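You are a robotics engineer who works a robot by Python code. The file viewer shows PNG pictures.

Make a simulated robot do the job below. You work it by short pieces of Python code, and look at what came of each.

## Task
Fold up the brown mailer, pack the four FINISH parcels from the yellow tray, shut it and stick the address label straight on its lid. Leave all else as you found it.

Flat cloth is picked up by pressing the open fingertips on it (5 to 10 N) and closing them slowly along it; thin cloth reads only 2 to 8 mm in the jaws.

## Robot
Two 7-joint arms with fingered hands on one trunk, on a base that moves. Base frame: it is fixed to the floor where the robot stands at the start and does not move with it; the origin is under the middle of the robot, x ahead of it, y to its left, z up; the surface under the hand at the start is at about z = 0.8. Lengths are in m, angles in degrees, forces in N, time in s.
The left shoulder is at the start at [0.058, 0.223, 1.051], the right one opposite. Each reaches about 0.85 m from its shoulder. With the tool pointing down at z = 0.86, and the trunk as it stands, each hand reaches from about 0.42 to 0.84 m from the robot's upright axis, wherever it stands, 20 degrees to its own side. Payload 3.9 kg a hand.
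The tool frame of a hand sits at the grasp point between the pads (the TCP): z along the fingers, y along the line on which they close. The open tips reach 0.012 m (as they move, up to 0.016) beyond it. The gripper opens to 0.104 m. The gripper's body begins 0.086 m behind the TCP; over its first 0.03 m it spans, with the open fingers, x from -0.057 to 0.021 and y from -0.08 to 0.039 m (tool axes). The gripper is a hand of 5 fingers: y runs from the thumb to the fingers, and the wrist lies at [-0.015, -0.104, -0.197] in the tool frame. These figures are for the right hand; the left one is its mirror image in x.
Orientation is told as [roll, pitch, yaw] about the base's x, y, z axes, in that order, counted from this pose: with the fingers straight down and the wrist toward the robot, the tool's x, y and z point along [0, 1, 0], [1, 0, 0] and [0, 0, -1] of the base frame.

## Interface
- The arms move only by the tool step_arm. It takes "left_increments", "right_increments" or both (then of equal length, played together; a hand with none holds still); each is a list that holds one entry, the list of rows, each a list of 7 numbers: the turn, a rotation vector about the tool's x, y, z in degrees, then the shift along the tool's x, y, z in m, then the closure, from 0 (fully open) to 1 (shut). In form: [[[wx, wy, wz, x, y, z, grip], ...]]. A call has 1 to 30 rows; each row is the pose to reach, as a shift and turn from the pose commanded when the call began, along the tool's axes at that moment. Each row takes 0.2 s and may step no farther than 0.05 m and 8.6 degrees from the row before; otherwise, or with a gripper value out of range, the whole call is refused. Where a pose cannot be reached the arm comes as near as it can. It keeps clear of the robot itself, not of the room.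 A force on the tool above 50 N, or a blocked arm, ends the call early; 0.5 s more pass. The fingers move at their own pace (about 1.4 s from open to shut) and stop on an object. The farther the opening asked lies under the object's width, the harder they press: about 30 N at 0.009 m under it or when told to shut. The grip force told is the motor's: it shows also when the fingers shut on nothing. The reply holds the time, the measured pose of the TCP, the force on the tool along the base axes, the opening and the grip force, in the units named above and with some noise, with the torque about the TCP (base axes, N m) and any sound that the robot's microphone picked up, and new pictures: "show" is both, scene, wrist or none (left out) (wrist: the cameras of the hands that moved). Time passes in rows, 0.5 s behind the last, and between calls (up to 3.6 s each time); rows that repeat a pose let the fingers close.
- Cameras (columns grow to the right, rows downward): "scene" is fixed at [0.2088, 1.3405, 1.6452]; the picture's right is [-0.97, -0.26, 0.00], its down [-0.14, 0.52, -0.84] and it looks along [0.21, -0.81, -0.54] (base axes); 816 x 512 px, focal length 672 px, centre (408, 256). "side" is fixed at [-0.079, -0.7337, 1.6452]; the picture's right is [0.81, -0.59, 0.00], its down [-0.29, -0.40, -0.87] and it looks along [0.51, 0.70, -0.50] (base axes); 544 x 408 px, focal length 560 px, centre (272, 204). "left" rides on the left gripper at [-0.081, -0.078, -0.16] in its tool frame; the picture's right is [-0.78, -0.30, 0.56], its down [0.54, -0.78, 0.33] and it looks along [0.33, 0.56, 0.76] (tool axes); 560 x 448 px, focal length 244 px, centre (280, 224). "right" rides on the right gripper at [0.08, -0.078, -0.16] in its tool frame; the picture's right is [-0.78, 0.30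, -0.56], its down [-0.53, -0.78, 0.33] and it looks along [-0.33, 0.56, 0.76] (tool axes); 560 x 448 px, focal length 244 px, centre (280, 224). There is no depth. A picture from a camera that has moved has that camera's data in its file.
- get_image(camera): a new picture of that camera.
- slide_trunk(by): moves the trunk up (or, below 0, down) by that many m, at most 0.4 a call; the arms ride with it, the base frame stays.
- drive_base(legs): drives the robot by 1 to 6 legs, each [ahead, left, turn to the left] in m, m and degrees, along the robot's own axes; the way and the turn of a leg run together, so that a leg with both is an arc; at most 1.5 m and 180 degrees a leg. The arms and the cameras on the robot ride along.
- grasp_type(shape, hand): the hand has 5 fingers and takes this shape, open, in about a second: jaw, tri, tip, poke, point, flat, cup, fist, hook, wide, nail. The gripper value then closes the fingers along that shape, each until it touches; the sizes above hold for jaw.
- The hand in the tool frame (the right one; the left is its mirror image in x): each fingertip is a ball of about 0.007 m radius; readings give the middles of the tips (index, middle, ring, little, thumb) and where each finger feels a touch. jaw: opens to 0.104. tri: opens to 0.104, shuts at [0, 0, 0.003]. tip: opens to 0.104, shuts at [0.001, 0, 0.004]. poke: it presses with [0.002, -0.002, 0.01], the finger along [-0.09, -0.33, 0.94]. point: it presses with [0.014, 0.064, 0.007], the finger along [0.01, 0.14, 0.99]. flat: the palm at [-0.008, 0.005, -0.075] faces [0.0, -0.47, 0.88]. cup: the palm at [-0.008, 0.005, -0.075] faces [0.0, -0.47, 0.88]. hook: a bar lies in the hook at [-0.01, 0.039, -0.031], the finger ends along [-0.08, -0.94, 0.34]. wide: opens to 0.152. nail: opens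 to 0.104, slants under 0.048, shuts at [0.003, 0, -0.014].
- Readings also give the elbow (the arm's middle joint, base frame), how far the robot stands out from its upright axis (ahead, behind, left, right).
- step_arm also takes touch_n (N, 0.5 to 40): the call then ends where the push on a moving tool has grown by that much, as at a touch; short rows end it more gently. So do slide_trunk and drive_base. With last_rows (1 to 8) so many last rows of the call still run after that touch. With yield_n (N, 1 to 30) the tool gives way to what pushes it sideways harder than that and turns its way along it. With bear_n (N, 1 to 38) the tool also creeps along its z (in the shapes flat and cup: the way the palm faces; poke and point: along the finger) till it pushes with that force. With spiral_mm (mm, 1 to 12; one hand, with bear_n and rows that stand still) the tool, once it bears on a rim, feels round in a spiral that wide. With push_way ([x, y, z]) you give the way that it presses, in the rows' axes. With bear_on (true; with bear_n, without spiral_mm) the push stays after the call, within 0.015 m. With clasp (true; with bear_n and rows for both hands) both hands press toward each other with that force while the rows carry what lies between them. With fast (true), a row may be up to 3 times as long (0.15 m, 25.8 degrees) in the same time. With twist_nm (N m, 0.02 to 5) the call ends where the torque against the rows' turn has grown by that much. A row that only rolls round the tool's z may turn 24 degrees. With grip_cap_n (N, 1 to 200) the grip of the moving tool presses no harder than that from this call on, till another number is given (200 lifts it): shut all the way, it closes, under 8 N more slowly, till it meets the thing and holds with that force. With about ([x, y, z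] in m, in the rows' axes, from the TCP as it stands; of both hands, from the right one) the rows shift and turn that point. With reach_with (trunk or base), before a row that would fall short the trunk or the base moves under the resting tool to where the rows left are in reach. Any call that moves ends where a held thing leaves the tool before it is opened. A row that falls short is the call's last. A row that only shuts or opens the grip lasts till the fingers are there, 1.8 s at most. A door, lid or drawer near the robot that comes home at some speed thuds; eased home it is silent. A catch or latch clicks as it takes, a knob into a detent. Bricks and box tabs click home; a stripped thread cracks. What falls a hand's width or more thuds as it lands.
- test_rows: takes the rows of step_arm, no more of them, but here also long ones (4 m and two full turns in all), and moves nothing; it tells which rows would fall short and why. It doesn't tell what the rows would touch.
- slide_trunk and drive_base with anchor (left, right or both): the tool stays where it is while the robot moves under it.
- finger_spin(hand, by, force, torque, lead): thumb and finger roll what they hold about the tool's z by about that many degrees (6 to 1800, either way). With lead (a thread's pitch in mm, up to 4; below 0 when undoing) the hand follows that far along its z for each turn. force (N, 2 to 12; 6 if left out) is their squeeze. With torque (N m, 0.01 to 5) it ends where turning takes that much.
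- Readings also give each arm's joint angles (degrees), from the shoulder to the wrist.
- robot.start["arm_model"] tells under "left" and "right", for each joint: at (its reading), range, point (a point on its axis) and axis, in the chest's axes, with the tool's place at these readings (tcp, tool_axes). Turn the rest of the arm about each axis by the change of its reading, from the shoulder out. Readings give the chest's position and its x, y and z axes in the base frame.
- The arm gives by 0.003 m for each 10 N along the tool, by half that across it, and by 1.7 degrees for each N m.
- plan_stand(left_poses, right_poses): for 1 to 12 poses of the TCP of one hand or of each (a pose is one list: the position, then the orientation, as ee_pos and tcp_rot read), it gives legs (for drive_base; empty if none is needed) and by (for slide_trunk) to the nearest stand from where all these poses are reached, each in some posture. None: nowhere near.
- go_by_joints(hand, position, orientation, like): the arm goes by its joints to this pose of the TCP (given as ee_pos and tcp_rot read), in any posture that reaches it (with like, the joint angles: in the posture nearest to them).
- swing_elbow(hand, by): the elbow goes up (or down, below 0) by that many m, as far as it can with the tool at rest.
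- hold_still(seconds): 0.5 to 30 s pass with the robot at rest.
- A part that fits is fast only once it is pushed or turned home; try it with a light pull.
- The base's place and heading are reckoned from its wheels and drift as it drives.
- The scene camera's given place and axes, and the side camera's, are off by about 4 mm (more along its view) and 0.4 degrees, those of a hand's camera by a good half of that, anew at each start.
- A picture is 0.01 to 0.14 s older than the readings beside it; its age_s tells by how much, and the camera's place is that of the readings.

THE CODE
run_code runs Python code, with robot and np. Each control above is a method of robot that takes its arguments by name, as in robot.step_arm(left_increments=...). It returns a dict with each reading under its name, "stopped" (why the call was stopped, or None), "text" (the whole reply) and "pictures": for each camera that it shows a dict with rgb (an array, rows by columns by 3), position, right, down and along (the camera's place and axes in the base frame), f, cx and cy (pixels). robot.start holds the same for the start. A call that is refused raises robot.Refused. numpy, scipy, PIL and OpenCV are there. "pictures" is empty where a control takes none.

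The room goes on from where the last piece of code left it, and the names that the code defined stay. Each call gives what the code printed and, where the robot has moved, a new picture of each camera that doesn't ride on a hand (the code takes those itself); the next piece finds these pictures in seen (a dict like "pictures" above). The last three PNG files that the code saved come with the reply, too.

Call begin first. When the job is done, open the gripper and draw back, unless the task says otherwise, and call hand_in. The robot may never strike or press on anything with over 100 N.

Request:
begin()

```text
The code runs in /workdir/runs/start0.
clock: 0.0
left_ee_pos: [0.4472, 0.364, 1.0026]
left_tcp_rot: [-0.1, 0.0, 0.2]
left_wrist_force: [0.0, 0.5, -0.3]
left_torque: [-0.01, 0.01, 0.02]
left_opening: 0.1036
left_grasp_force: 0.0
left_shape: jaw
left_fingertips: [[-0.0057, 0.0579, 0.0034], [0.0115, 0.0599, 0.0045], [0.0275, 0.0604, -0.0004], [0.0424, 0.0564, -0.0192], [-0.0001, -0.0594, 0.002]]
left_joint angles: [62.4, 62.4, -9.3, 118.8, 69.7, -109.2, 31.4]
left_elbow: [0.1953, 0.5099, 0.9676]
right_ee_pos: [0.5202, -0.1097, 1.0456]
right_tcp_rot: [-0.1, 0.1, 0.0]
right_wrist_force: [-0.3, -1.3, -0.4]
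right_torque: [0.02, 0.01, 0.0]
right_opening: 0.1035
right_grasp_force: 0.0
right_shape: jaw
right_fingertips: [[0.0054, 0.058, 0.0023], [-0.0104, 0.0592, 0.0044], [-0.0279, 0.0595, -0.0001], [-0.0432, 0.0575, -0.0191], [-0.0006, -0.0588, 0.0017]]
right_joint angles: [101.8, 29.2, -55.5, 104.8, -116.8, 110.8, -118.6]
right_elbow: [0.3499, -0.3684, 1.0732]
trunk travel left (down, up): [-0.175, 0.216]
robot x, y, heading: [-0.0003, 0.0001, 0.0]
stands out: [0.596, 0.424, 0.592, 0.442]
chest position: [0.0203, 0.0022, 1.0563]
chest axes: [[0.9857, -0.0002, -0.1683], [0.0, 1.0, -0.0011], [0.1683, 0.0011, 0.9857]]
at 0 s; pictures: scene, side
```

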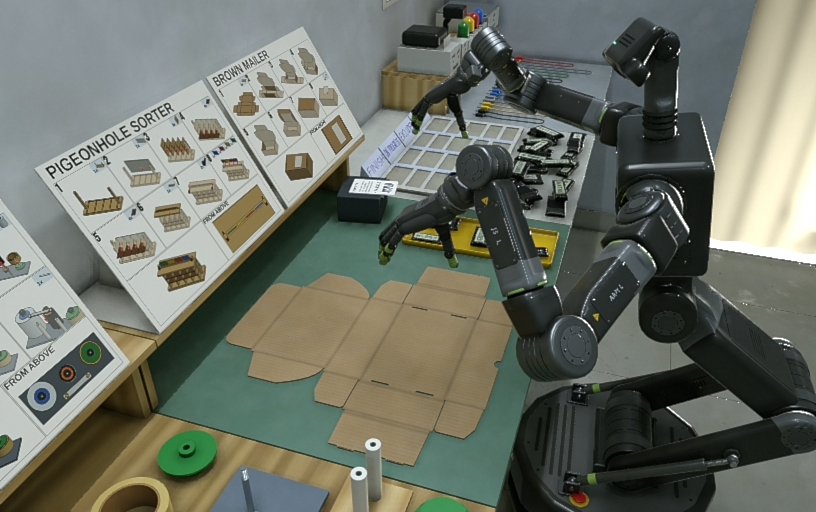

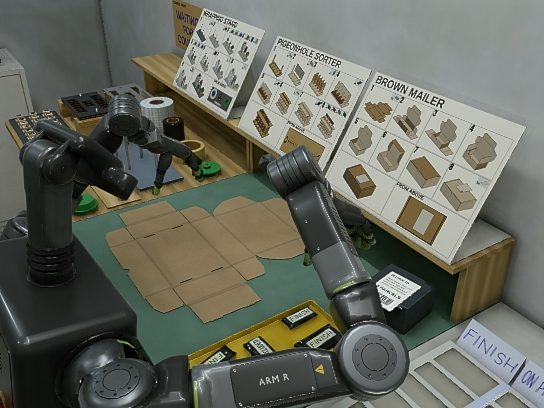

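```python
from PIL import Image
import numpy as np
print(robot.start.keys())
print(robot.start['arm_model'])
def save(p,name,scale=1,crop=None):
    im=Image.fromarray(np.asarray(p['rgb']).astype('uint8'))
    if crop: im=im.crop(crop)
    if scale!=1: im=im.resize((int(im.width*scale),int(im.height*scale)),Image.LANCZOS)
    im.save(name)
r=robot.get_image(camera='left'); print(r.keys())
L=r['pictures']['left']; print({k:v for k,v in L.items() if k!='rgb'})
R=robot.get_image(camera='right')['pictures']['right']
save(L,'l.png',2); save(R,'r.png',2)
S=robot.start['pictures']['side']
save(S,'s.png',5,(320,60,544,270))
```

```text
dict_keys(['stopped', 'text', 'clock', 'left_ee_pos', 'left_tcp_rot', 'left_wrist_force', 'left_torque', 'left_opening', 'left_grasp_force', 'left_shape', 'left_fingertips', 'left_joint angles', 'left_elbow', 'right_ee_pos', 'right_tcp_rot', 'right_wrist_force', 'right_torque', 'right_opening', 'right_grasp_force', 'right_shape', 'right_fingertips', 'right_joint angles', 'right_elbow', 'trunk travel left (down, up)', 'robot x, y, heading', 'stands out', 'chest position', 'chest axes', 'pictures', 'arm_model'])
{'left': {'at': [62.37, 62.43, -9.27, 118.76, 69.67, -109.21, 31.44], 'range': [[-66.0, 170.0], [-23.0, 147.0], [-147.0, 147.0], [2.0, 144.0], [-164.0, 164.0], [-115.0, 115.0], [-172.0, 172.0]], 'point': [[0.038, 0.1524, 0.0006], [0.038, 0.2219, 0.0006], [0.0783, 0.309, -0.0203], [0.184, 0.5109, -0.0529], [0.2272, 0.478, 0.0297], [0.2916, 0.3767, 0.1966], [0.3317, 0.3768, 0.1589]], 'axis': [[0.0002, -1.0, -0.0011], [0.4622, -0.0009, 0.8868], [-0.4102, -0.8868, 0.2129], [0.7015, -0.456, -0.5477], [-0.3135, 0.4927, -0.8118], [-0.3565, -0.8534, -0.3803], [-0.728, -0.0014, 0.6856]], 'slides': [False, False, False, False, False, False, False], 'tcp':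 [0.4279, 0.362, 0.0198], 'tool_axes': [[-0.0013, 1.0, 0.0007], [0.9857, 0.0012, 0.1688], [0.1688, 0.0009, -0.9857]]}, 'right': {'at': [101.76, 29.19, -55.52, 104.83, -116.81, 110.77, -118.64], 'range': [[-66.0, 170.0], [-23.0, 147.0], [-147.0, 147.0], [2.0, 144.0], [-164.0, 164.0], [-115.0, 115.0], [-172.0, 172.0]], 'point': [[0.038, -0.1547, 0.0002], [0.0381, -0.2242, 0.0001], [0.122, -0.2722, 0.0177], [0.3235, -0.3696, 0.0715], [0.3462, -0.296, 0.1334], [0.3563, -0.1274, 0.2507], [0.3963, -0.1274, 0.213]], 'axis': [[0.0002, -1.0, -0.0011], [0.2056, 0.0011, -0.9786], [0.8545, -0.4877, 0.179], [-0.4396, -0.4951, 0.7494], [0.049, 0.8199, 0.5704], [-0.6022, 0.4799, -0.6381], [0.7277, 0.0012, -0.6859]], 'slides': [False, False, False, False, False, False, False], 'tcp': [0.4924, -0.1122, 0.0739], 'tool_axes': [[-0.0004, 1.0, 0.0013], [0.9857, 0.0001, 0.1684], [0.1684, 0.0013, -0.9857]]}}
dict_keys(['stopped', 'text', 'taken', 'pictures'])
{'position': array([0.3704, 0.2832, 1.1625]), 'right': array([-0.2967, -0.7773, -0.5547]), 'down': array([-0.7783,  0.5334, -0.3312]), 'along': array([ 0.5534,  0.3335, -0.7632]), 'f': 243.8, 'cx': 280.0, 'cy': 224.0, 'age_s': 0.109}
at 0 s; pictures: l.png, r.png, s.png
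```

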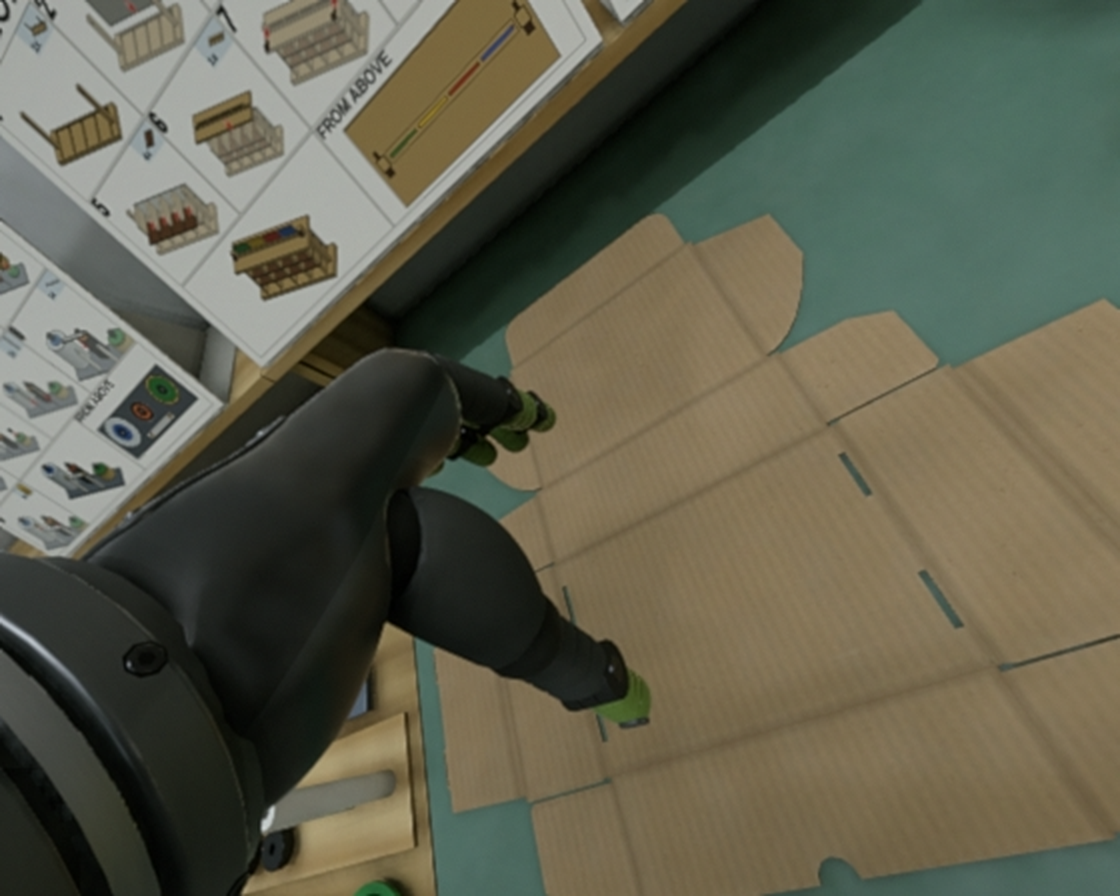

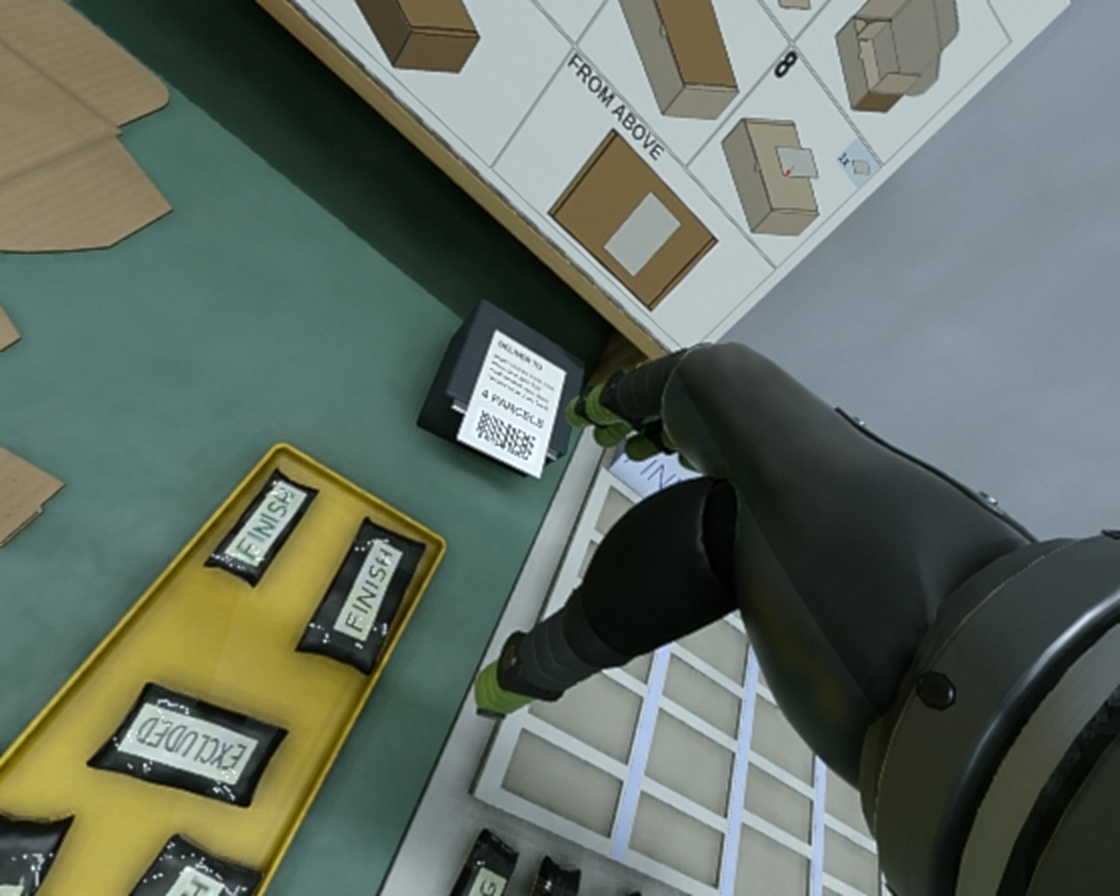

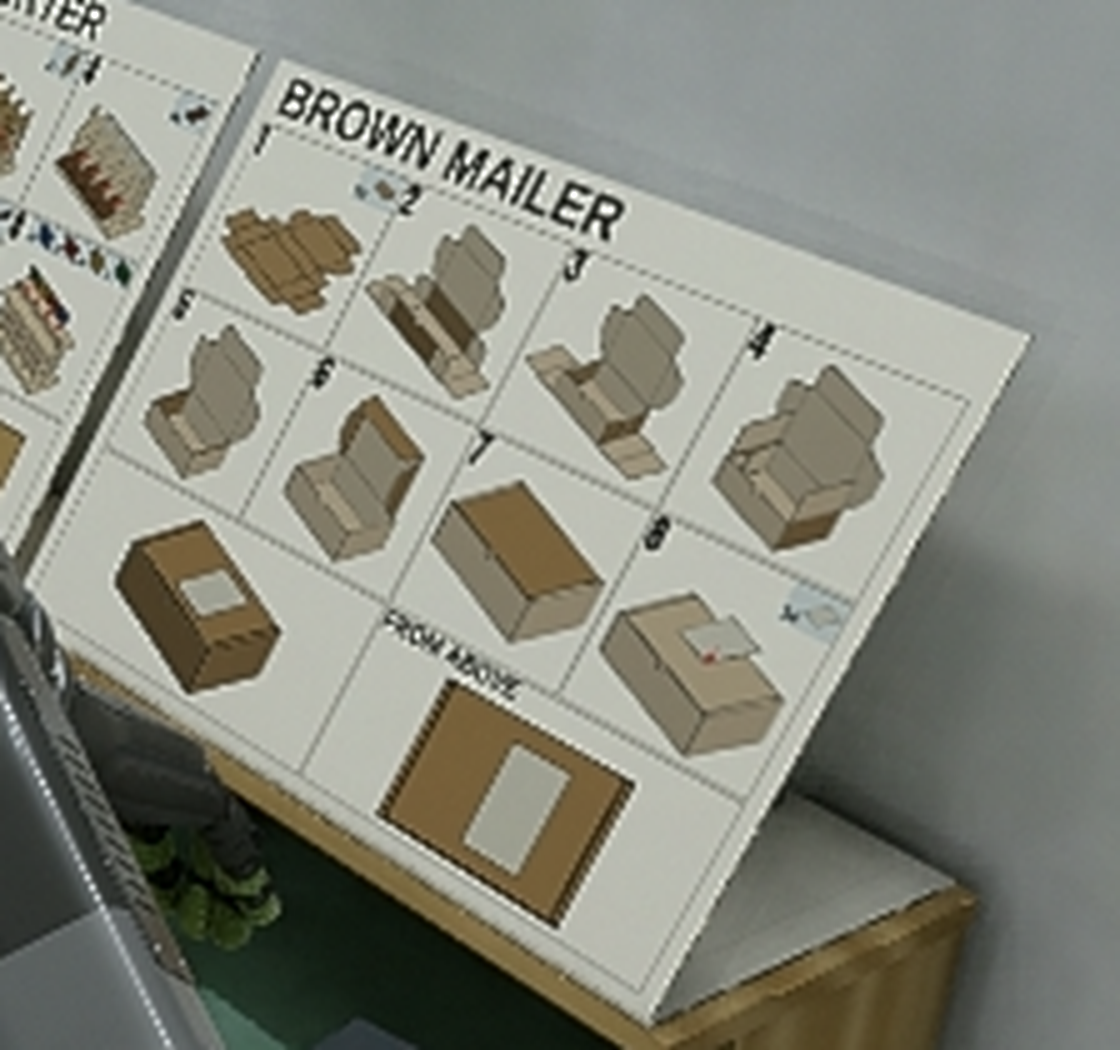

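```python
import cv2
from scipy.spatial.transform import Rotation as Rot, Slerp
from PIL import ImageDraw
R0=np.array([[0,1,0],[1,0,0],[0,0,-1]],float).T
def rpy2R(rpy): return Rot.from_euler('xyz',rpy,degrees=True).as_matrix()@R0
def R2rpy(R): return Rot.from_matrix(R@R0.T).as_euler('xyz',degrees=True)
def ray(p,u,v):
    d=np.array(p['along'])+np.array(p['right'])*(u-p['cx'])/p['f']+np.array(p['down'])*(v-p['cy'])/p['f']
    return np.array(p['position']),d/np.linalg.norm(d)
def onz(p,u,v,z=0.8):
    o,d=ray(p,u,v); return o+d*(z-o[2])/d[2]
def proj(p,X):
    X=np.asarray(X,float)-np.array(p['position'])
    z=X@np.array(p['along'])
    return np.stack([p['cx']+p['f']*(X@np.array(p['right']))/z,p['cy']+p['f']*(X@np.array(p['down']))/z],-1)
def tri(obs):
    A=np.zeros((3,3));b=np.zeros(3)
    for p,u,v in obs:
        o,d=ray(p,u,v);M=np.eye(3)-np.outer(d,d);A+=M;b+=M@o
    X=np.linalg.solve(A,b)
    return X,[np.round(proj(p,X)-[u,v],1) for p,u,v in obs]
def ortho(p,name,xr=(0.25,0.9),yr=(-0.1,0.7),z=0.8,res=0.0007,grid=0.05):
    xs=np.arange(xr[1],xr[0],-res);ys=np.arange(yr[1],yr[0],-res)
    Y,X=np.meshgrid(ys,xs)
    P=np.stack([X,Y,np.full_like(X,z)],-1)
    uv=proj(p,P).astype('float32')
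    zz=(P-np.array(p['position']))@np.array(p['along'])
    uv[zz<=0]=-100
    im=cv2.remap(np.asarray(p['rgb']).astype('uint8'),uv[...,0]-0.5,uv[...,1]-0.5,cv2.INTER_CUBIC)
    im=Image.fromarray(im);d=ImageDraw.Draw(im,'RGBA')
    if grid:
        for x in np.arange(np.ceil(xr[0]/grid)*grid,xr[1],grid):
            r=(xr[1]-x)/res;d.line([(0,r),(im.width,r)],fill=(255,255,255,70));d.text((2,r),'%.2f'%x,fill=(255,255,0,255))
        for y in np.arange(np.ceil(yr[0]/grid)*grid,yr[1],grid):
            c=(yr[1]-y)/res;d.line([(c,0),(c,im.height)],fill=(255,255,255,70));d.text((c+2,2),'%.2f'%y,fill=(255,255,0,255))
    if name: im.save(name)
    return im
SC=robot.start['pictures']['scene']
ortho(SC,'a.png',yr=(-0.25,0.75),res=0.0008);ortho(S,'b.png',yr=(-0.25,0.75),res=0.0008);ortho(L,'c.png',yr=(-0.25,0.75),res=0.0008)
```

```text
at 0 s; pictures: a.png, b.png, c.png
```

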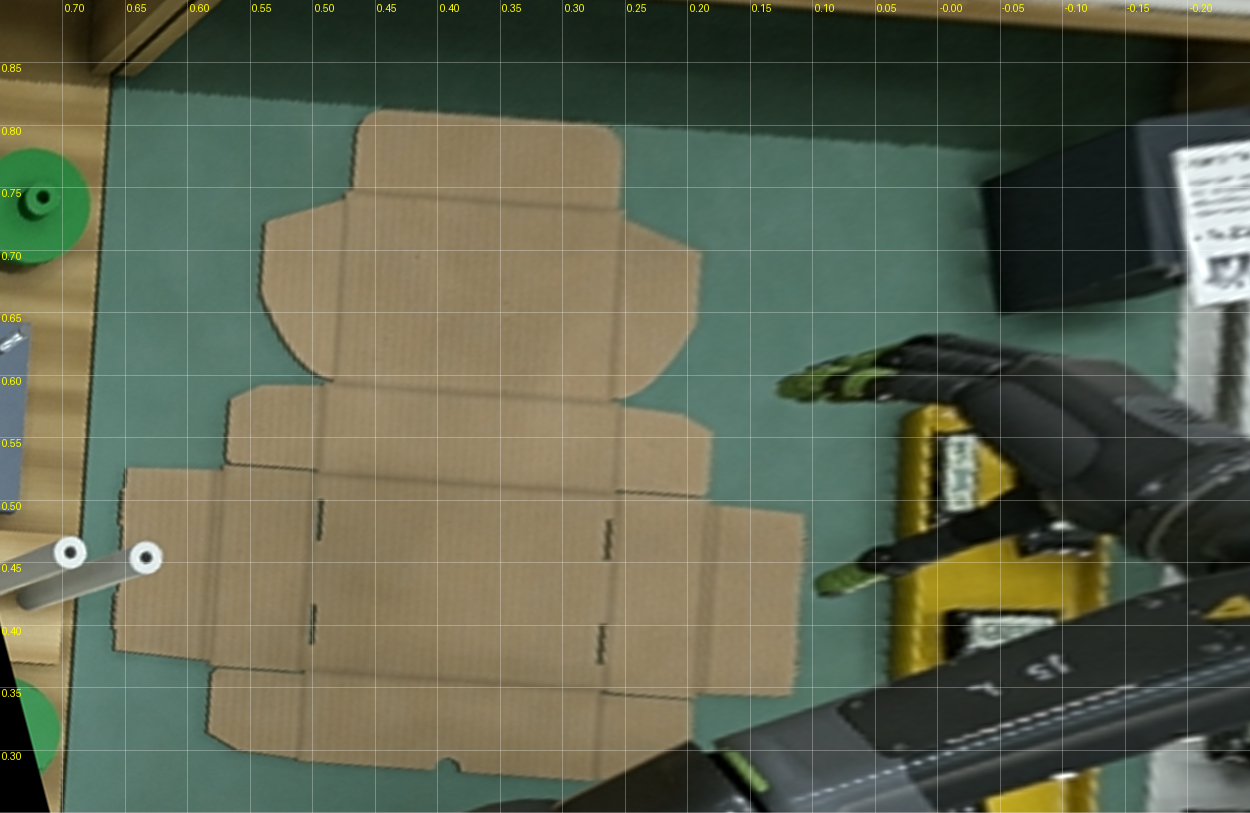

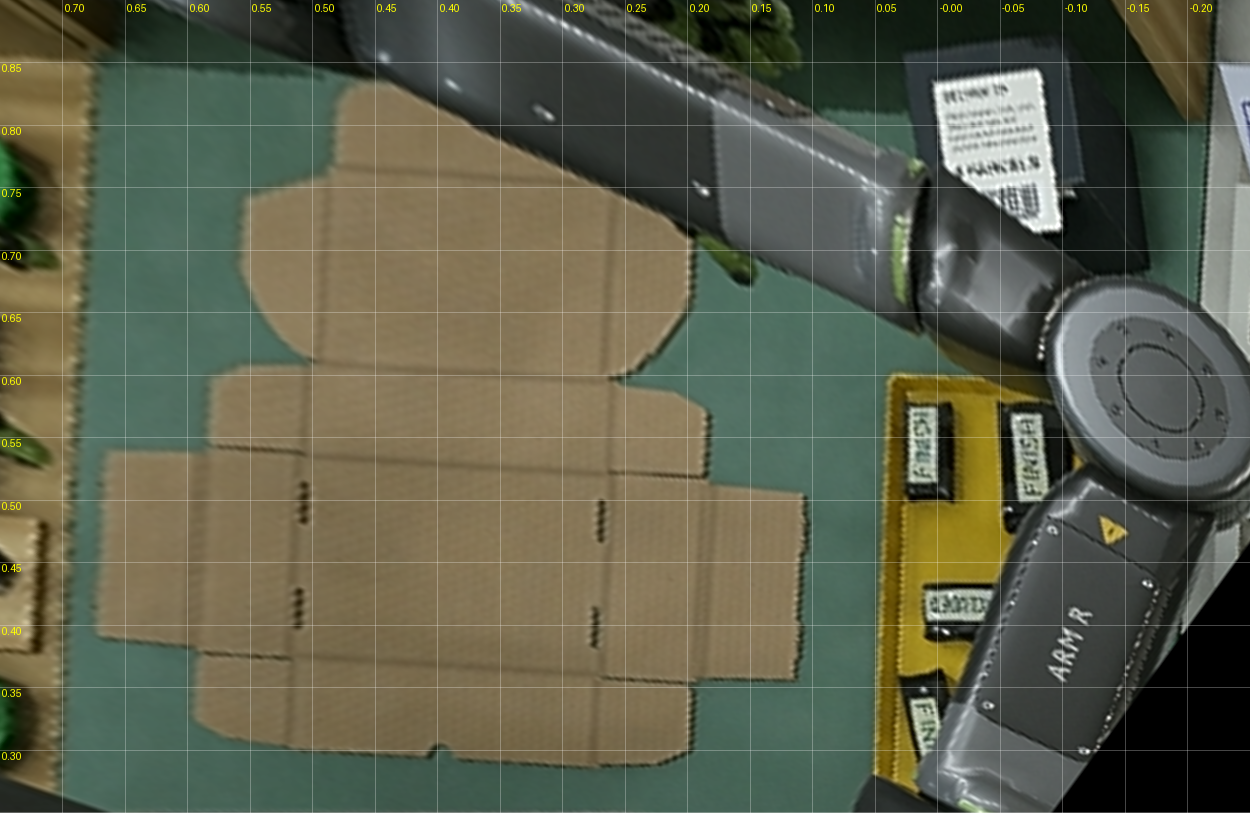

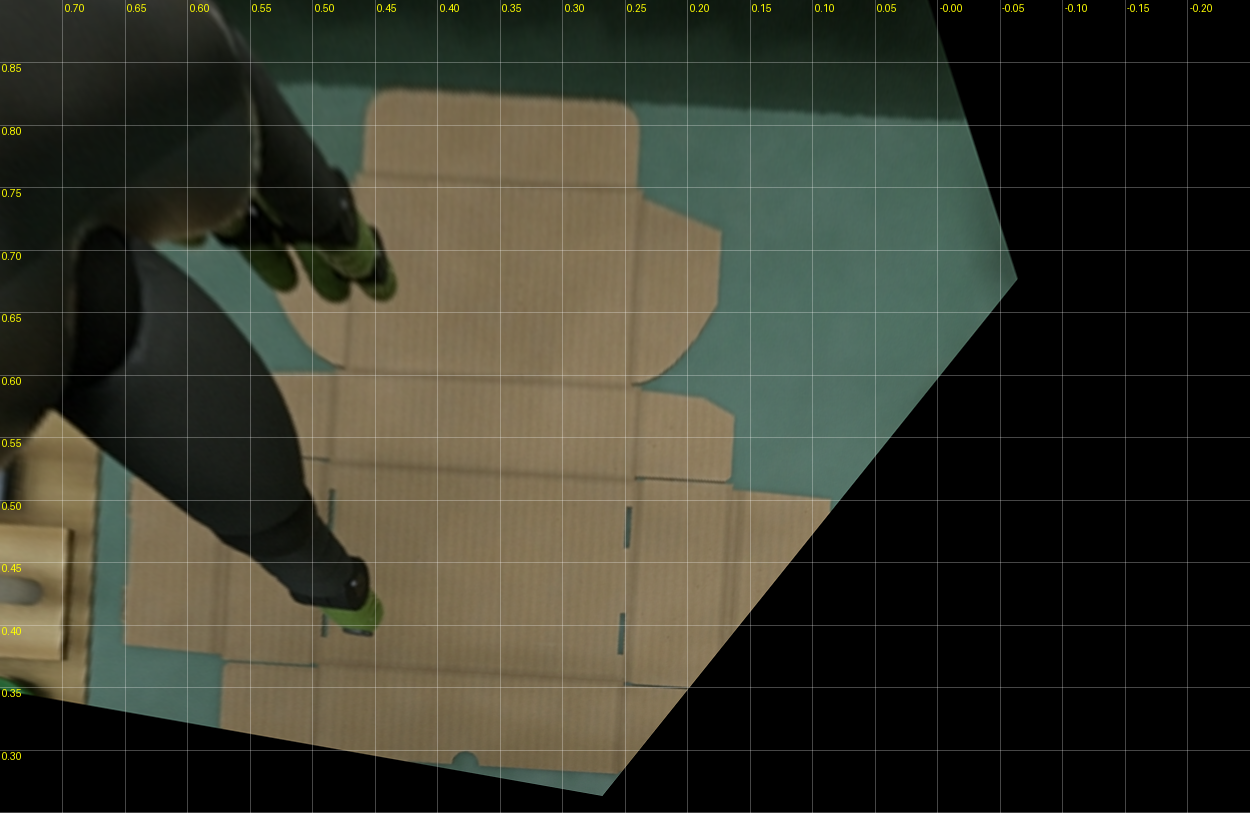

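```python
def o2p(c,r,xr1=0.9,yr1=0.75,res=0.0008,z=0.8): return np.array([xr1-r*res,yr1-c*res,z])
pts={'notch':((449,758),(440,745),(465,752)),
 'slotRfar':((608,539),(601,520),(628,527)),
 'slotRnear':((601,644),(594,626),(621,633)),
 'wingRcorner':((702,252),None,(722,232)),
 'earRback':((713,432),(709,412),(735,415)),
 'Lin_near':((112,650),(95,637),(123,645))}
for k,v in pts.items():
    obs=[]
    for p,q in zip((SC,S,L),v):
        if q: obs.append((p,*proj(p,o2p(*q))))
    X,e=tri(obs);print(k,X.round(4),e)
# sheet corners
for a,b in [((303,27),(320+1030/5,60+335/5)),((207,78),(320+280/5,60+60/5)),((364,138),(320+652/5,60+1025/5))]:
    print(tri([(SC,*a),(S,*b)]))

ST={'last':robot.start}
CMD={}
def meas(h,r=None):
    r=r or ST['last']; return np.array(r[h+'_ee_pos'],float),rpy2R(r[h+'_tcp_rot'])
GR={'left':0.0,'right':0.0}
for h in ('left','right'): CMD[h]=meas(h)
def brief(r,hs=('left','right')):
    s='t=%.1f stop=%s'%(r['clock'],r['stopped'])
    for h in hs:
        s+='\n %s p=%s rpy=%s F=%s T=%s op=%.4f gf=%.1f'%(h[0],r[h+'_ee_pos'],r[h+'_tcp_rot'],r[h+'_wrist_force'],r[h+'_torque'],r[h+'_opening'],r[h+'_grasp_force'])
    for k in r:
        if 'sound' in k or 'touch' in k or 'heard' in k: s+='\n %s: %s'%(k,r[k])
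    print(s)
def rel(h,p,R,g):
    p0,Rr=CMD[h]
    return [*np.degrees(Rot.from_matrix(Rr.T@R).as_rotvec()),*(Rr.T@(np.array(p)-p0)),float(g)]
def interp(a,b,n):
    (p0,Ra,g0),(p1,Rb,g1)=a,b
    sl=Slerp([0,1],Rot.from_matrix([Ra,Rb]))
    return [(np.array(p0)+(np.array(p1)-p0)*t,sl(t).as_matrix(),g0+(g1-g0)*t) for t in np.arange(1,n+1)/n]
def nsteps(a,b,ds,da):
    return max(1,int(np.ceil(np.linalg.norm(np.array(b[0])-a[0])/ds-1e-6)),int(np.ceil(np.degrees(Rot.from_matrix(a[1].T@b[1]).magnitude())/da-1e-6)))
def play(paths,show=None,quiet=False,**kw):
    """paths: {hand:[(p,R,g)...]} equal length, absolute poses"""
    n=len(next(iter(paths.values())))
    for i in range(0,n,30):
        args={h+'_increments':[[rel(h,*q) for q in P[i:i+30]]] for h,P in paths.items()}
        r=robot.step_arm(**args,show=show or 'none',**kw); ST['last']=r
        for h,P in paths.items():
            q=P[i:i+30][-1]; GR[h]=q[2]
            m=meas(h,r)
            if r['stopped'] or kw.get('bear_n') or kw.get('yield_n') or np.linalg.norm(m[0]-q[0])>0.012: CMD[h]=m
            else: CMD[h]=(np.array(q[0],float),q[1])
        if r['stopped']: break
    if not quiet: brief(r,tuple(paths))
    return r
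def asR(o): 
    o=np.array(o,float); return o if o.shape==(3,3) else rpy2R(o)
def tgt(h,p=None,o=None,g=None):
    return (np.array(p,float) if p is not None else CMD[h][0], asR(o) if o is not None else CMD[h][1], GR[h] if g is None else g)
def mv(h,p=None,o=None,g=None,ds=0.03,da=6,hold=0,**kw):
    a=(*CMD[h],GR[h] if g is None else g);b=tgt(h,p,o,g)
    P=interp(a,b,nsteps(a,b,ds,da))+[b]*hold
    return play({h:P},**kw)
def mv2(l,r_,ds=0.03,da=6,hold=0,**kw):
    A={};n=1
    for h,t in (('left',l),('right',r_)):
        b=tgt(h,*t);a=(*CMD[h],b[2]);A[h]=(a,b);n=max(n,nsteps(a,b,ds,da))
    return play({h:interp(a,b,n)+[b]*hold for h,(a,b) in A.items()},**kw)
def test(h,poses):
    rows=[rel(h,np.array(p,float),asR(o),GR[h]) for p,o in poses]
    return robot.test_rows(**{h+'_increments':[rows]})['text']
def sync(r):
    ST['last']=r
    for h in ('left','right'): CMD[h]=meas(h,r)
    return r
def cam(c): return robot.get_image(camera=c)['pictures'][c]
print(test('right',[([0.6,-0.05,1.15],[0,-30,20])]))
```

```text
notch [0.2976 0.3847 0.8016] [array([-1.6, -3.1]), array([-0.3,  3. ]), array([-5.6,  2.9])]
slotRfar [0.4748 0.2553 0.8037] [array([-1.8, -4.2]), array([-0.3,  2.8]), array([-4.2,  4.4])]
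slotRnear [0.3909 0.261  0.8033] [array([-2.1, -4.2]), array([-0.4,  3. ]), array([-5.3,  4.9])]
wingRcorner [0.7084 0.1745 0.7962] [array([-1.9, -2.6]), array([1.2, 4.1])]
earRback [0.5609 0.171  0.8047] [array([-1.8, -4.3]), array([-0.4,  2.2]), array([-3.2,  5.4])]
Lin_near [0.3834 0.6587 0.8015] [array([-1.8, -2. ]), array([-0.2,  2.5]), array([-3.6,  1.8])]
(array([ 0.88918959, -0.21660442,  1.23479036]), [array([-1.8, -4.2]), array([-2.7,  5.1])])
(array([0.91579164, 0.20253082, 1.23650083]), [array([-2.2, -4.3]), array([-1.6,  3.4])])
(array([ 0.74339013, -0.20410464,  0.96754531]), [array([-3.2, -4.2]), array([-4.2,  5.2])])
every row is in reach
right fingertips at the last pose, as now bent (base frame): [[0.645, -0.028, 1.177], [0.652, -0.044, 1.177], [0.656, -0.06, 1.181], [0.651, -0.078, 1.196], [0.551, -0.068, 1.12]]
at 0 s; pictures: scene, side
```

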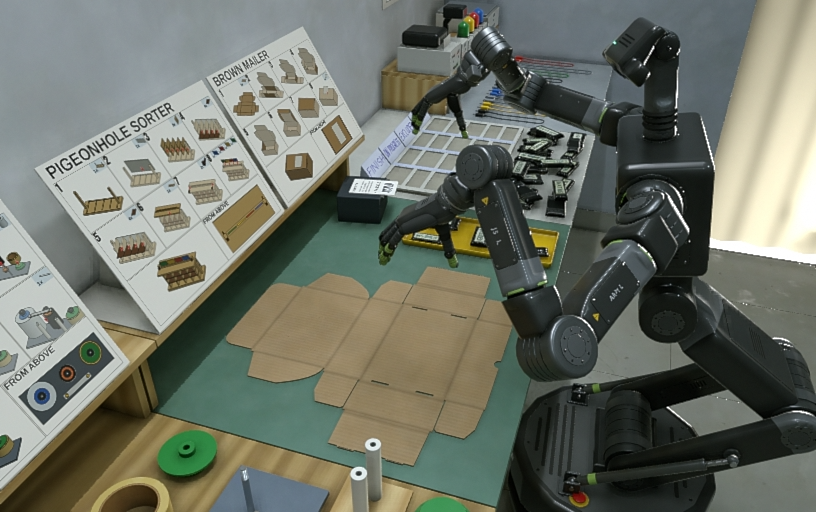

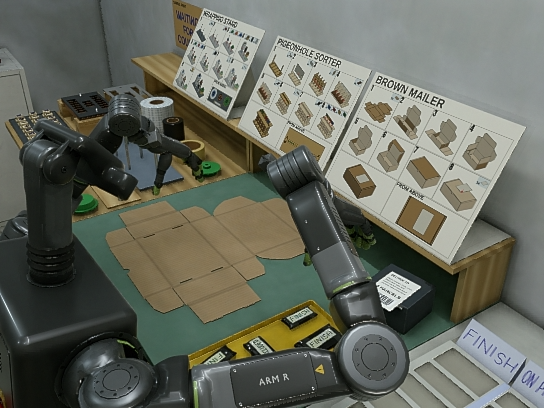

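```python
r=mv('right',[0.68,-0.07,1.16],[0,-28,5])
print(r['text'])
P=cam('right');save(P,'r.png',2)
def plane_view(p,o,ex,ey,w,h,res,name):
    U,V=np.meshgrid(np.arange(0,w,res),np.arange(0,h,res))
    X=np.array(o)+U[...,None]*np.array(ex)+V[...,None]*np.array(ey)
    uv=proj(p,X).astype('float32')
    im=cv2.remap(np.asarray(p['rgb']).astype('uint8'),uv[...,0]-.5,uv[...,1]-.5,cv2.INTER_CUBIC)
    Image.fromarray(im).save(name)
ex=np.array([-0.0266,-0.419,0]);ex/=np.linalg.norm(ex);ey=np.array([-0.146,0.0093,-0.267]);ey/=np.linalg.norm(ey)
plane_view(P,np.array([0.916,0.2025,1.2365])-0.02*ex-0.02*ey,ex,ey,0.47,0.35,0.00035,'a.png')
```

```text
t=2.0 stop=None
 r p=[0.6801, -0.0709, 1.1602] rpy=[0.2, -28.1, 4.9] F=[0.0, 0.0, -0.3] T=[0.02, -0.02, 0.01] op=0.1038 gf=0.2
clock: 2.0
left_ee_pos: [0.4474, 0.3636, 1.0023]
left_tcp_rot: [-0.1, 0.0, 0.2]
left_wrist_force: [0.4, 0.2, -0.3]
left_torque: [0.0, 0.0, -0.04]
left_opening: 0.1036
left_grasp_force: 0.0
left_shape: jaw
left_fingertips: [[-0.0057, 0.0579, 0.0034], [0.0115, 0.0599, 0.0045], [0.0275, 0.0604, -0.0004], [0.0424, 0.0564, -0.0192], [-0.0001, -0.0594, 0.002]]
left_joint angles: [62.5, 62.4, -9.3, 118.8, 69.7, -109.3, 31.5]
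left_elbow: [0.1953, 0.5099, 0.9676]
right_ee_pos: [0.6801, -0.0709, 1.1602]
right_tcp_rot: [0.2, -28.1, 4.9]
right_wrist_force: [0.0, 0.0, -0.3]
right_torque: [0.02, -0.02, 0.01]
right_opening: 0.1038
right_grasp_force: 0.2
right_shape: jaw
right_fingertips: [[0.0054, 0.058, 0.0023], [-0.0104, 0.0592, 0.0044], [-0.0279, 0.0595, -0.0001], [-0.0432, 0.0575, -0.0191], [-0.0006, -0.0588, 0.0017]]
right_joint angles: [112.8, 21.5, -65.6, 79.7, -133.5, 78.5, -131.5]
right_elbow: [0.3628, -0.3258, 1.1294]
right joints allow a turn about the tool's z of: [90.0, -30.0]
trunk travel left (down, up): [-0.175, 0.216]
robot x, y, heading: [-0.0003, 0.0001, 0.0]
stands out: [0.744, 0.424, 0.592, 0.403]
chest position: [0.0206, 0.0023, 1.0561]
chest axes: [[0.9856, -0.0002, -0.1689], [0.0, 1.0, -0.0013], [0.1689, 0.0012, 0.9856]]
at 2 s; pictures: scene, side, r.png, a.png
```

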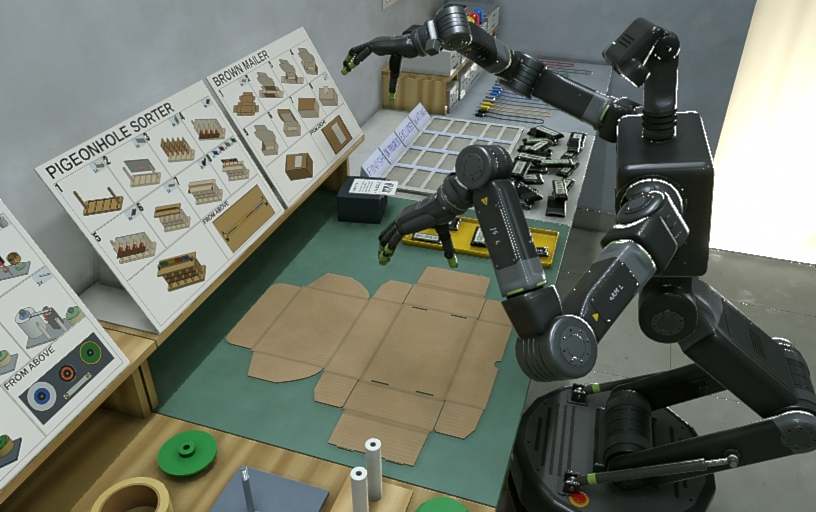

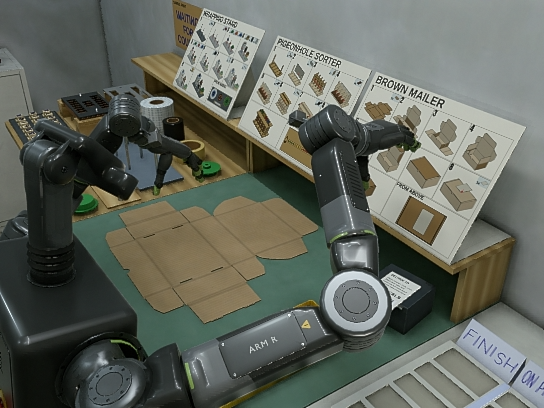

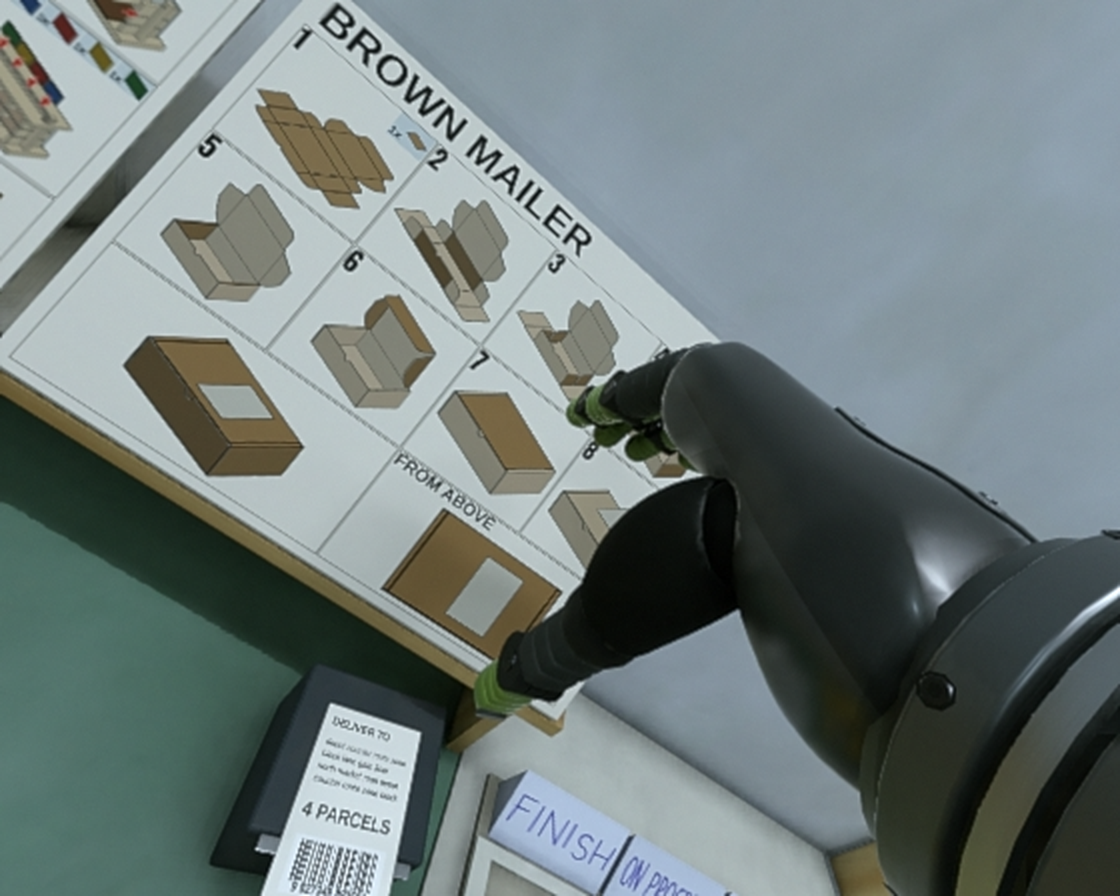

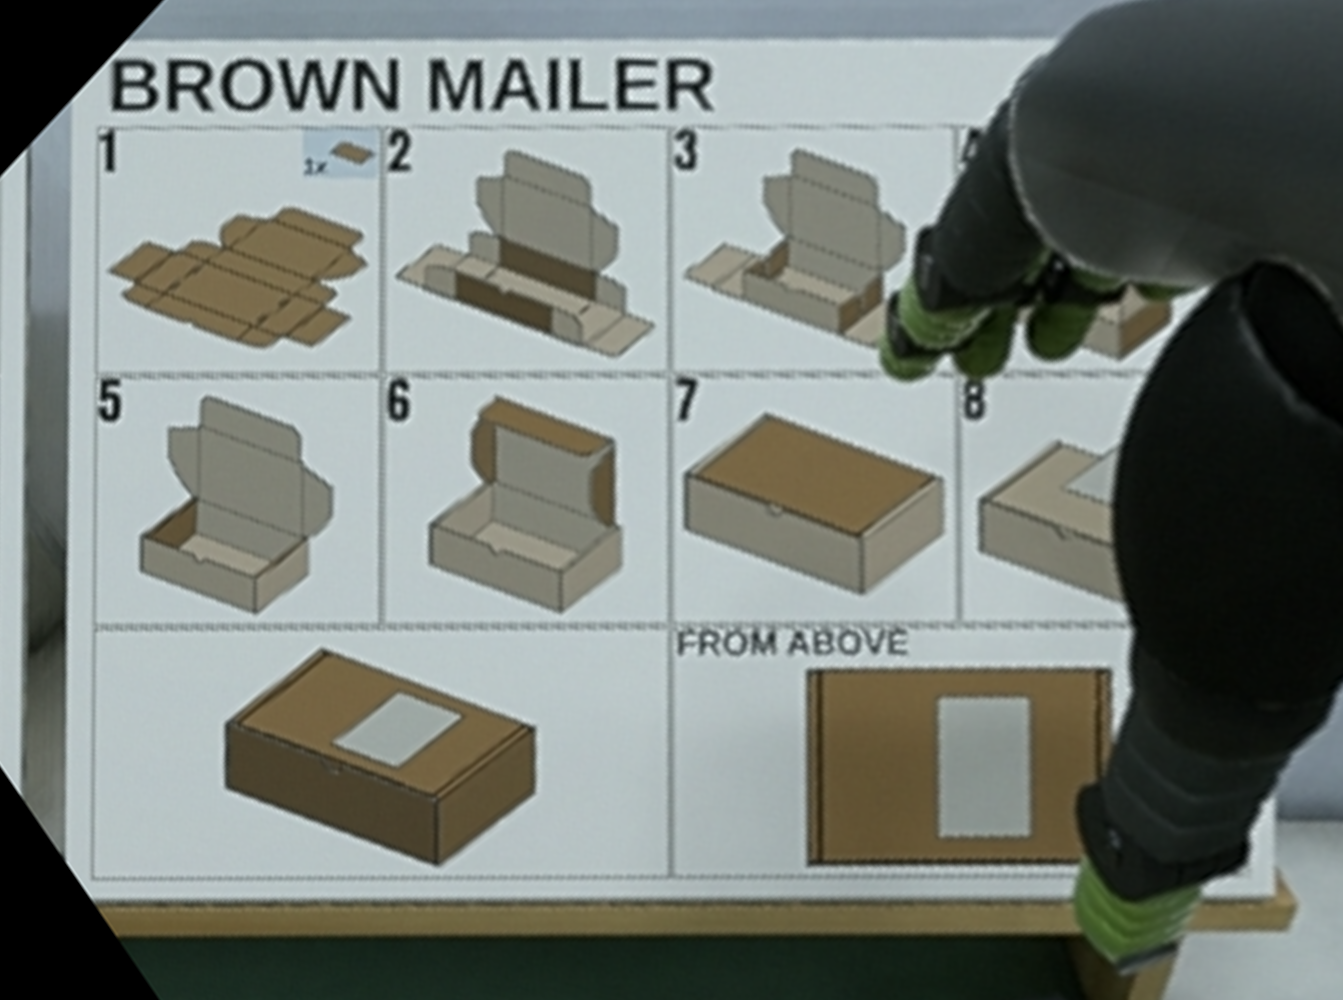

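```python
VIEWS=[('left',L,meas('left',robot.start)),('right',R,meas('right',robot.start))]
def view(h):
    p=cam(h);VIEWS.append((h,p,meas(h)));return p
r=mv('right',[0.50,-0.08,1.02],[0,5,15])
P1=view('right');save(P1,'r1.png',2)
r=mv('right',[0.45,0.05,1.02],[0,5,40])
P2=view('right');save(P2,'r2.png',2)
ortho(seen['scene'],'a.png',xr=(0.1,0.9),yr=(-0.25,0.85),res=0.001)
```

```text
t=4.9 stop=None
 r p=[0.499, -0.0789, 1.0185] rpy=[0.0, 5.1, 14.7] F=[-0.6, 0.2, -0.2] T=[0.02, -0.02, 0.01] op=0.1038 gf=0.0
t=6.4 stop=None
 r p=[0.4481, 0.0518, 1.0179] rpy=[-0.2, 5.3, 40.0] F=[0.0, -0.9, -0.4] T=[-0.02, 0.02, -0.02] op=0.1038 gf=0.1
at 6 s; pictures: scene, side, r1.png, r2.png, a.png
```

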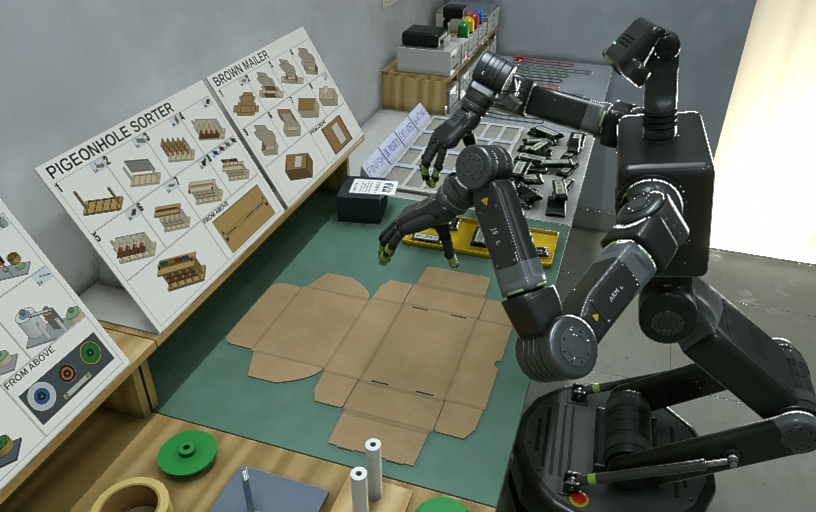

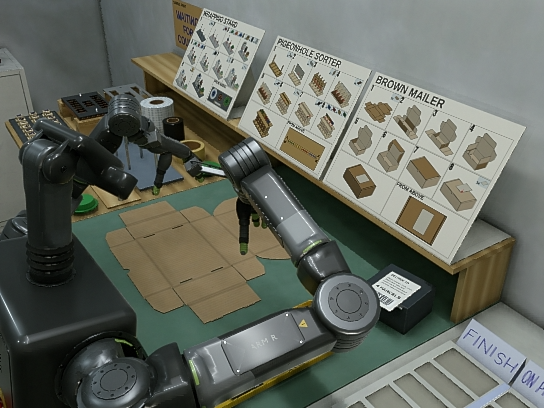

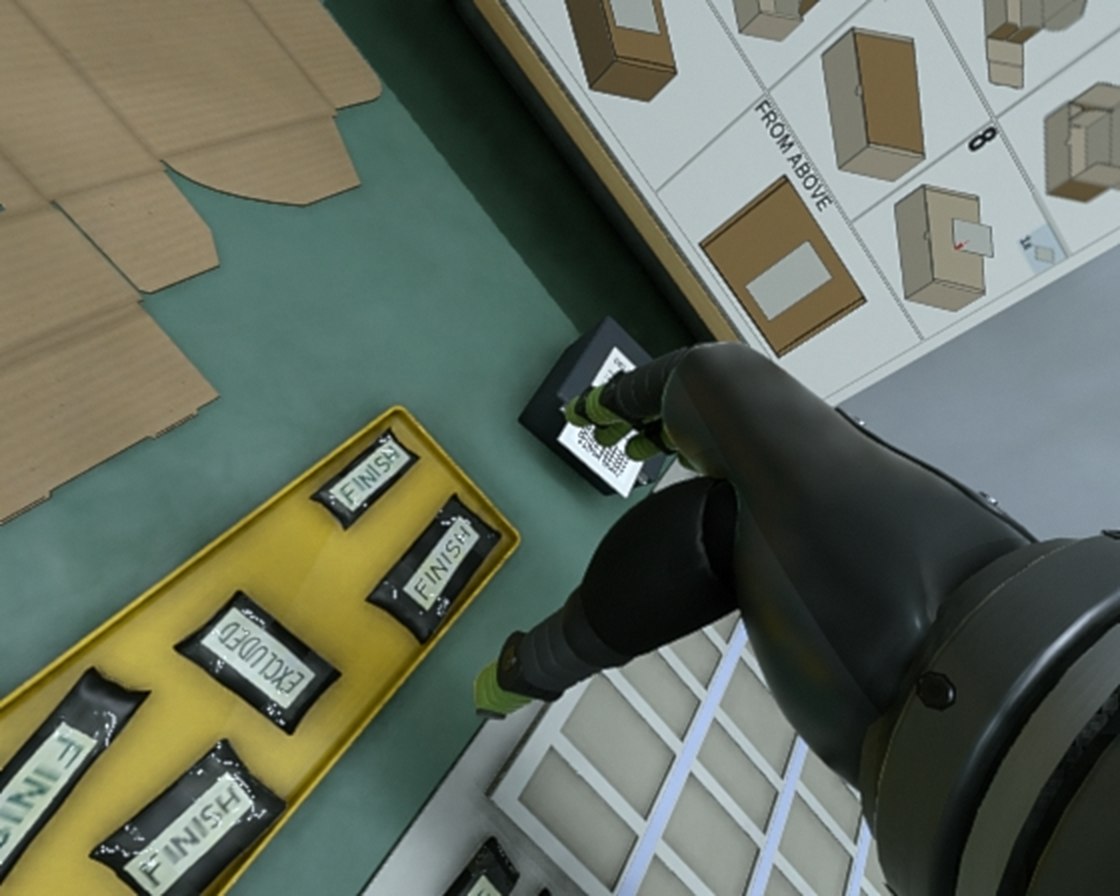

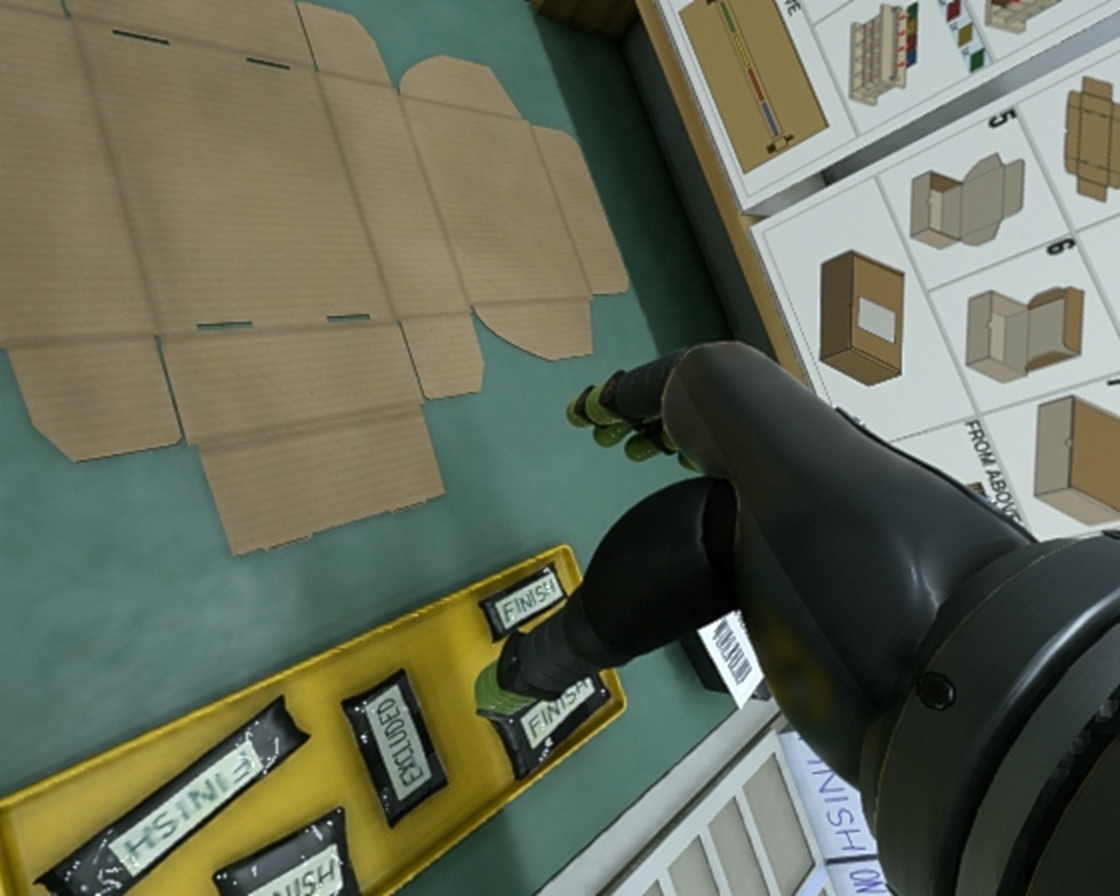

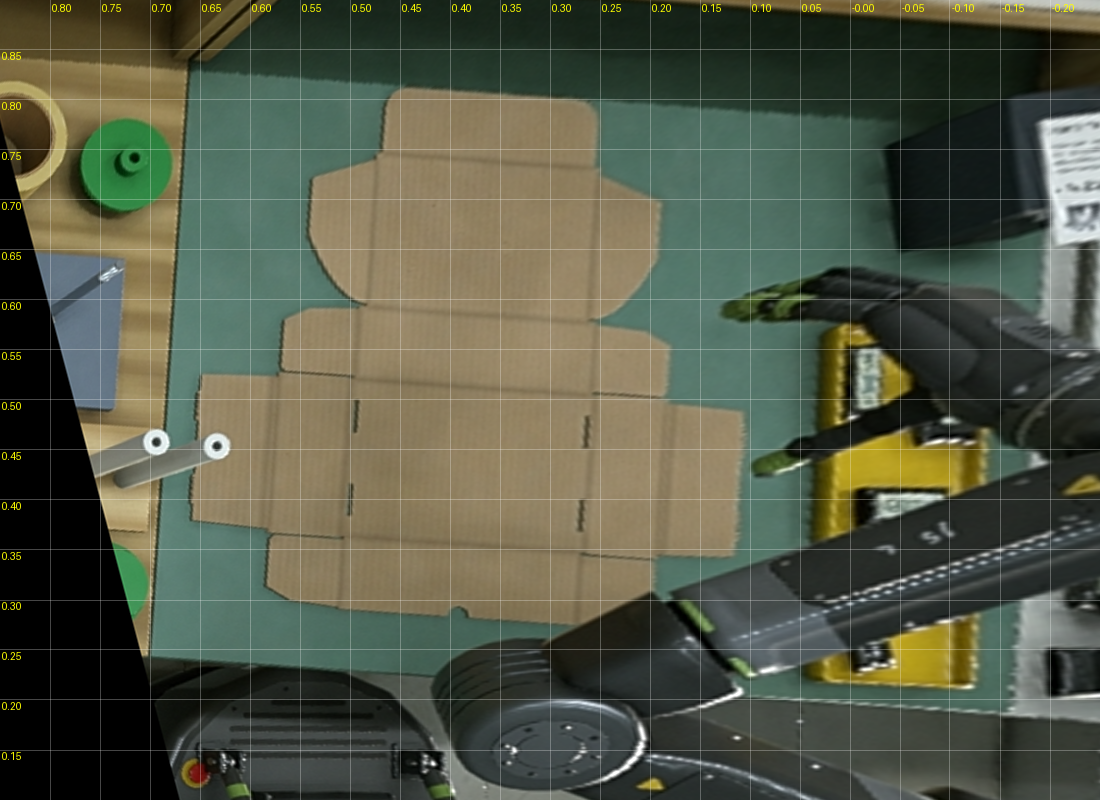

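```python
mv('left',[0.52,0.50,1.02],[0,5,-30]);view('left')
mv('right',[0.52,0.15,0.98],[0,10,55]);view('right')
mv('right',[0.58,0.18,1.05],[10,15,30]);view('right')
mv('right',[0.50,-0.05,1.05],[0,0,15],quiet=True)
mv('left',[0.56,0.42,0.97],[-10,10,-10]);view('left')
mv('left',[0.50,0.42,1.05],[-10,15,-50]);view('left')
ims=[ortho(p,None,xr=(0.2,0.86),yr=(0.0,0.75),z=0.803,res=0.0016) for h,p,m in VIEWS]
W=Image.new('RGB',(ims[0].width*3,ims[0].height*3))
for i,im in enumerate(ims[:9]): W.paste(im,((i%3)*im.width,(i//3)*im.height))
W.save('a.png');print(len(VIEWS))
```

```text
t=8.7 stop=None
 l p=[0.5209, 0.4997, 1.0196] rpy=[0.1, 5.1, -30.1] F=[-1.2, -0.1, -0.4] T=[0.01, 0.0, 0.0] op=0.1036 gf=0.0
t=10.2 stop=None
 r p=[0.5185, 0.1495, 0.9797] rpy=[0.0, 10.3, 55.0] F=[0.3, 0.7, -0.2] T=[-0.03, -0.02, 0.0] op=0.1038 gf=0.0
t=12.3 stop=None
 r p=[0.5696, 0.1746, 1.0422] rpy=[8.7, 14.0, 33.4] F=[-0.3, 1.0, -0.2] T=[-0.02, -0.01, 0.01] op=0.1038 gf=0.1
t=15.9 stop=None
 l p=[0.5592, 0.4188, 0.9717] rpy=[-10.2, 9.9, -10.2] F=[0.7, 0.0, 0.9] T=[-0.01, 0.01, 0.01] op=0.1036 gf=0.0
t=18.5 stop=None
 l p=[0.4996, 0.4193, 1.0514] rpy=[-9.9, 15.1, -50.2] F=[-0.2, -1.2, 0.3] T=[0.02, -0.01, -0.04] op=0.1036 gf=0.1
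9
at 19 s; pictures: scene, side, a.png
```

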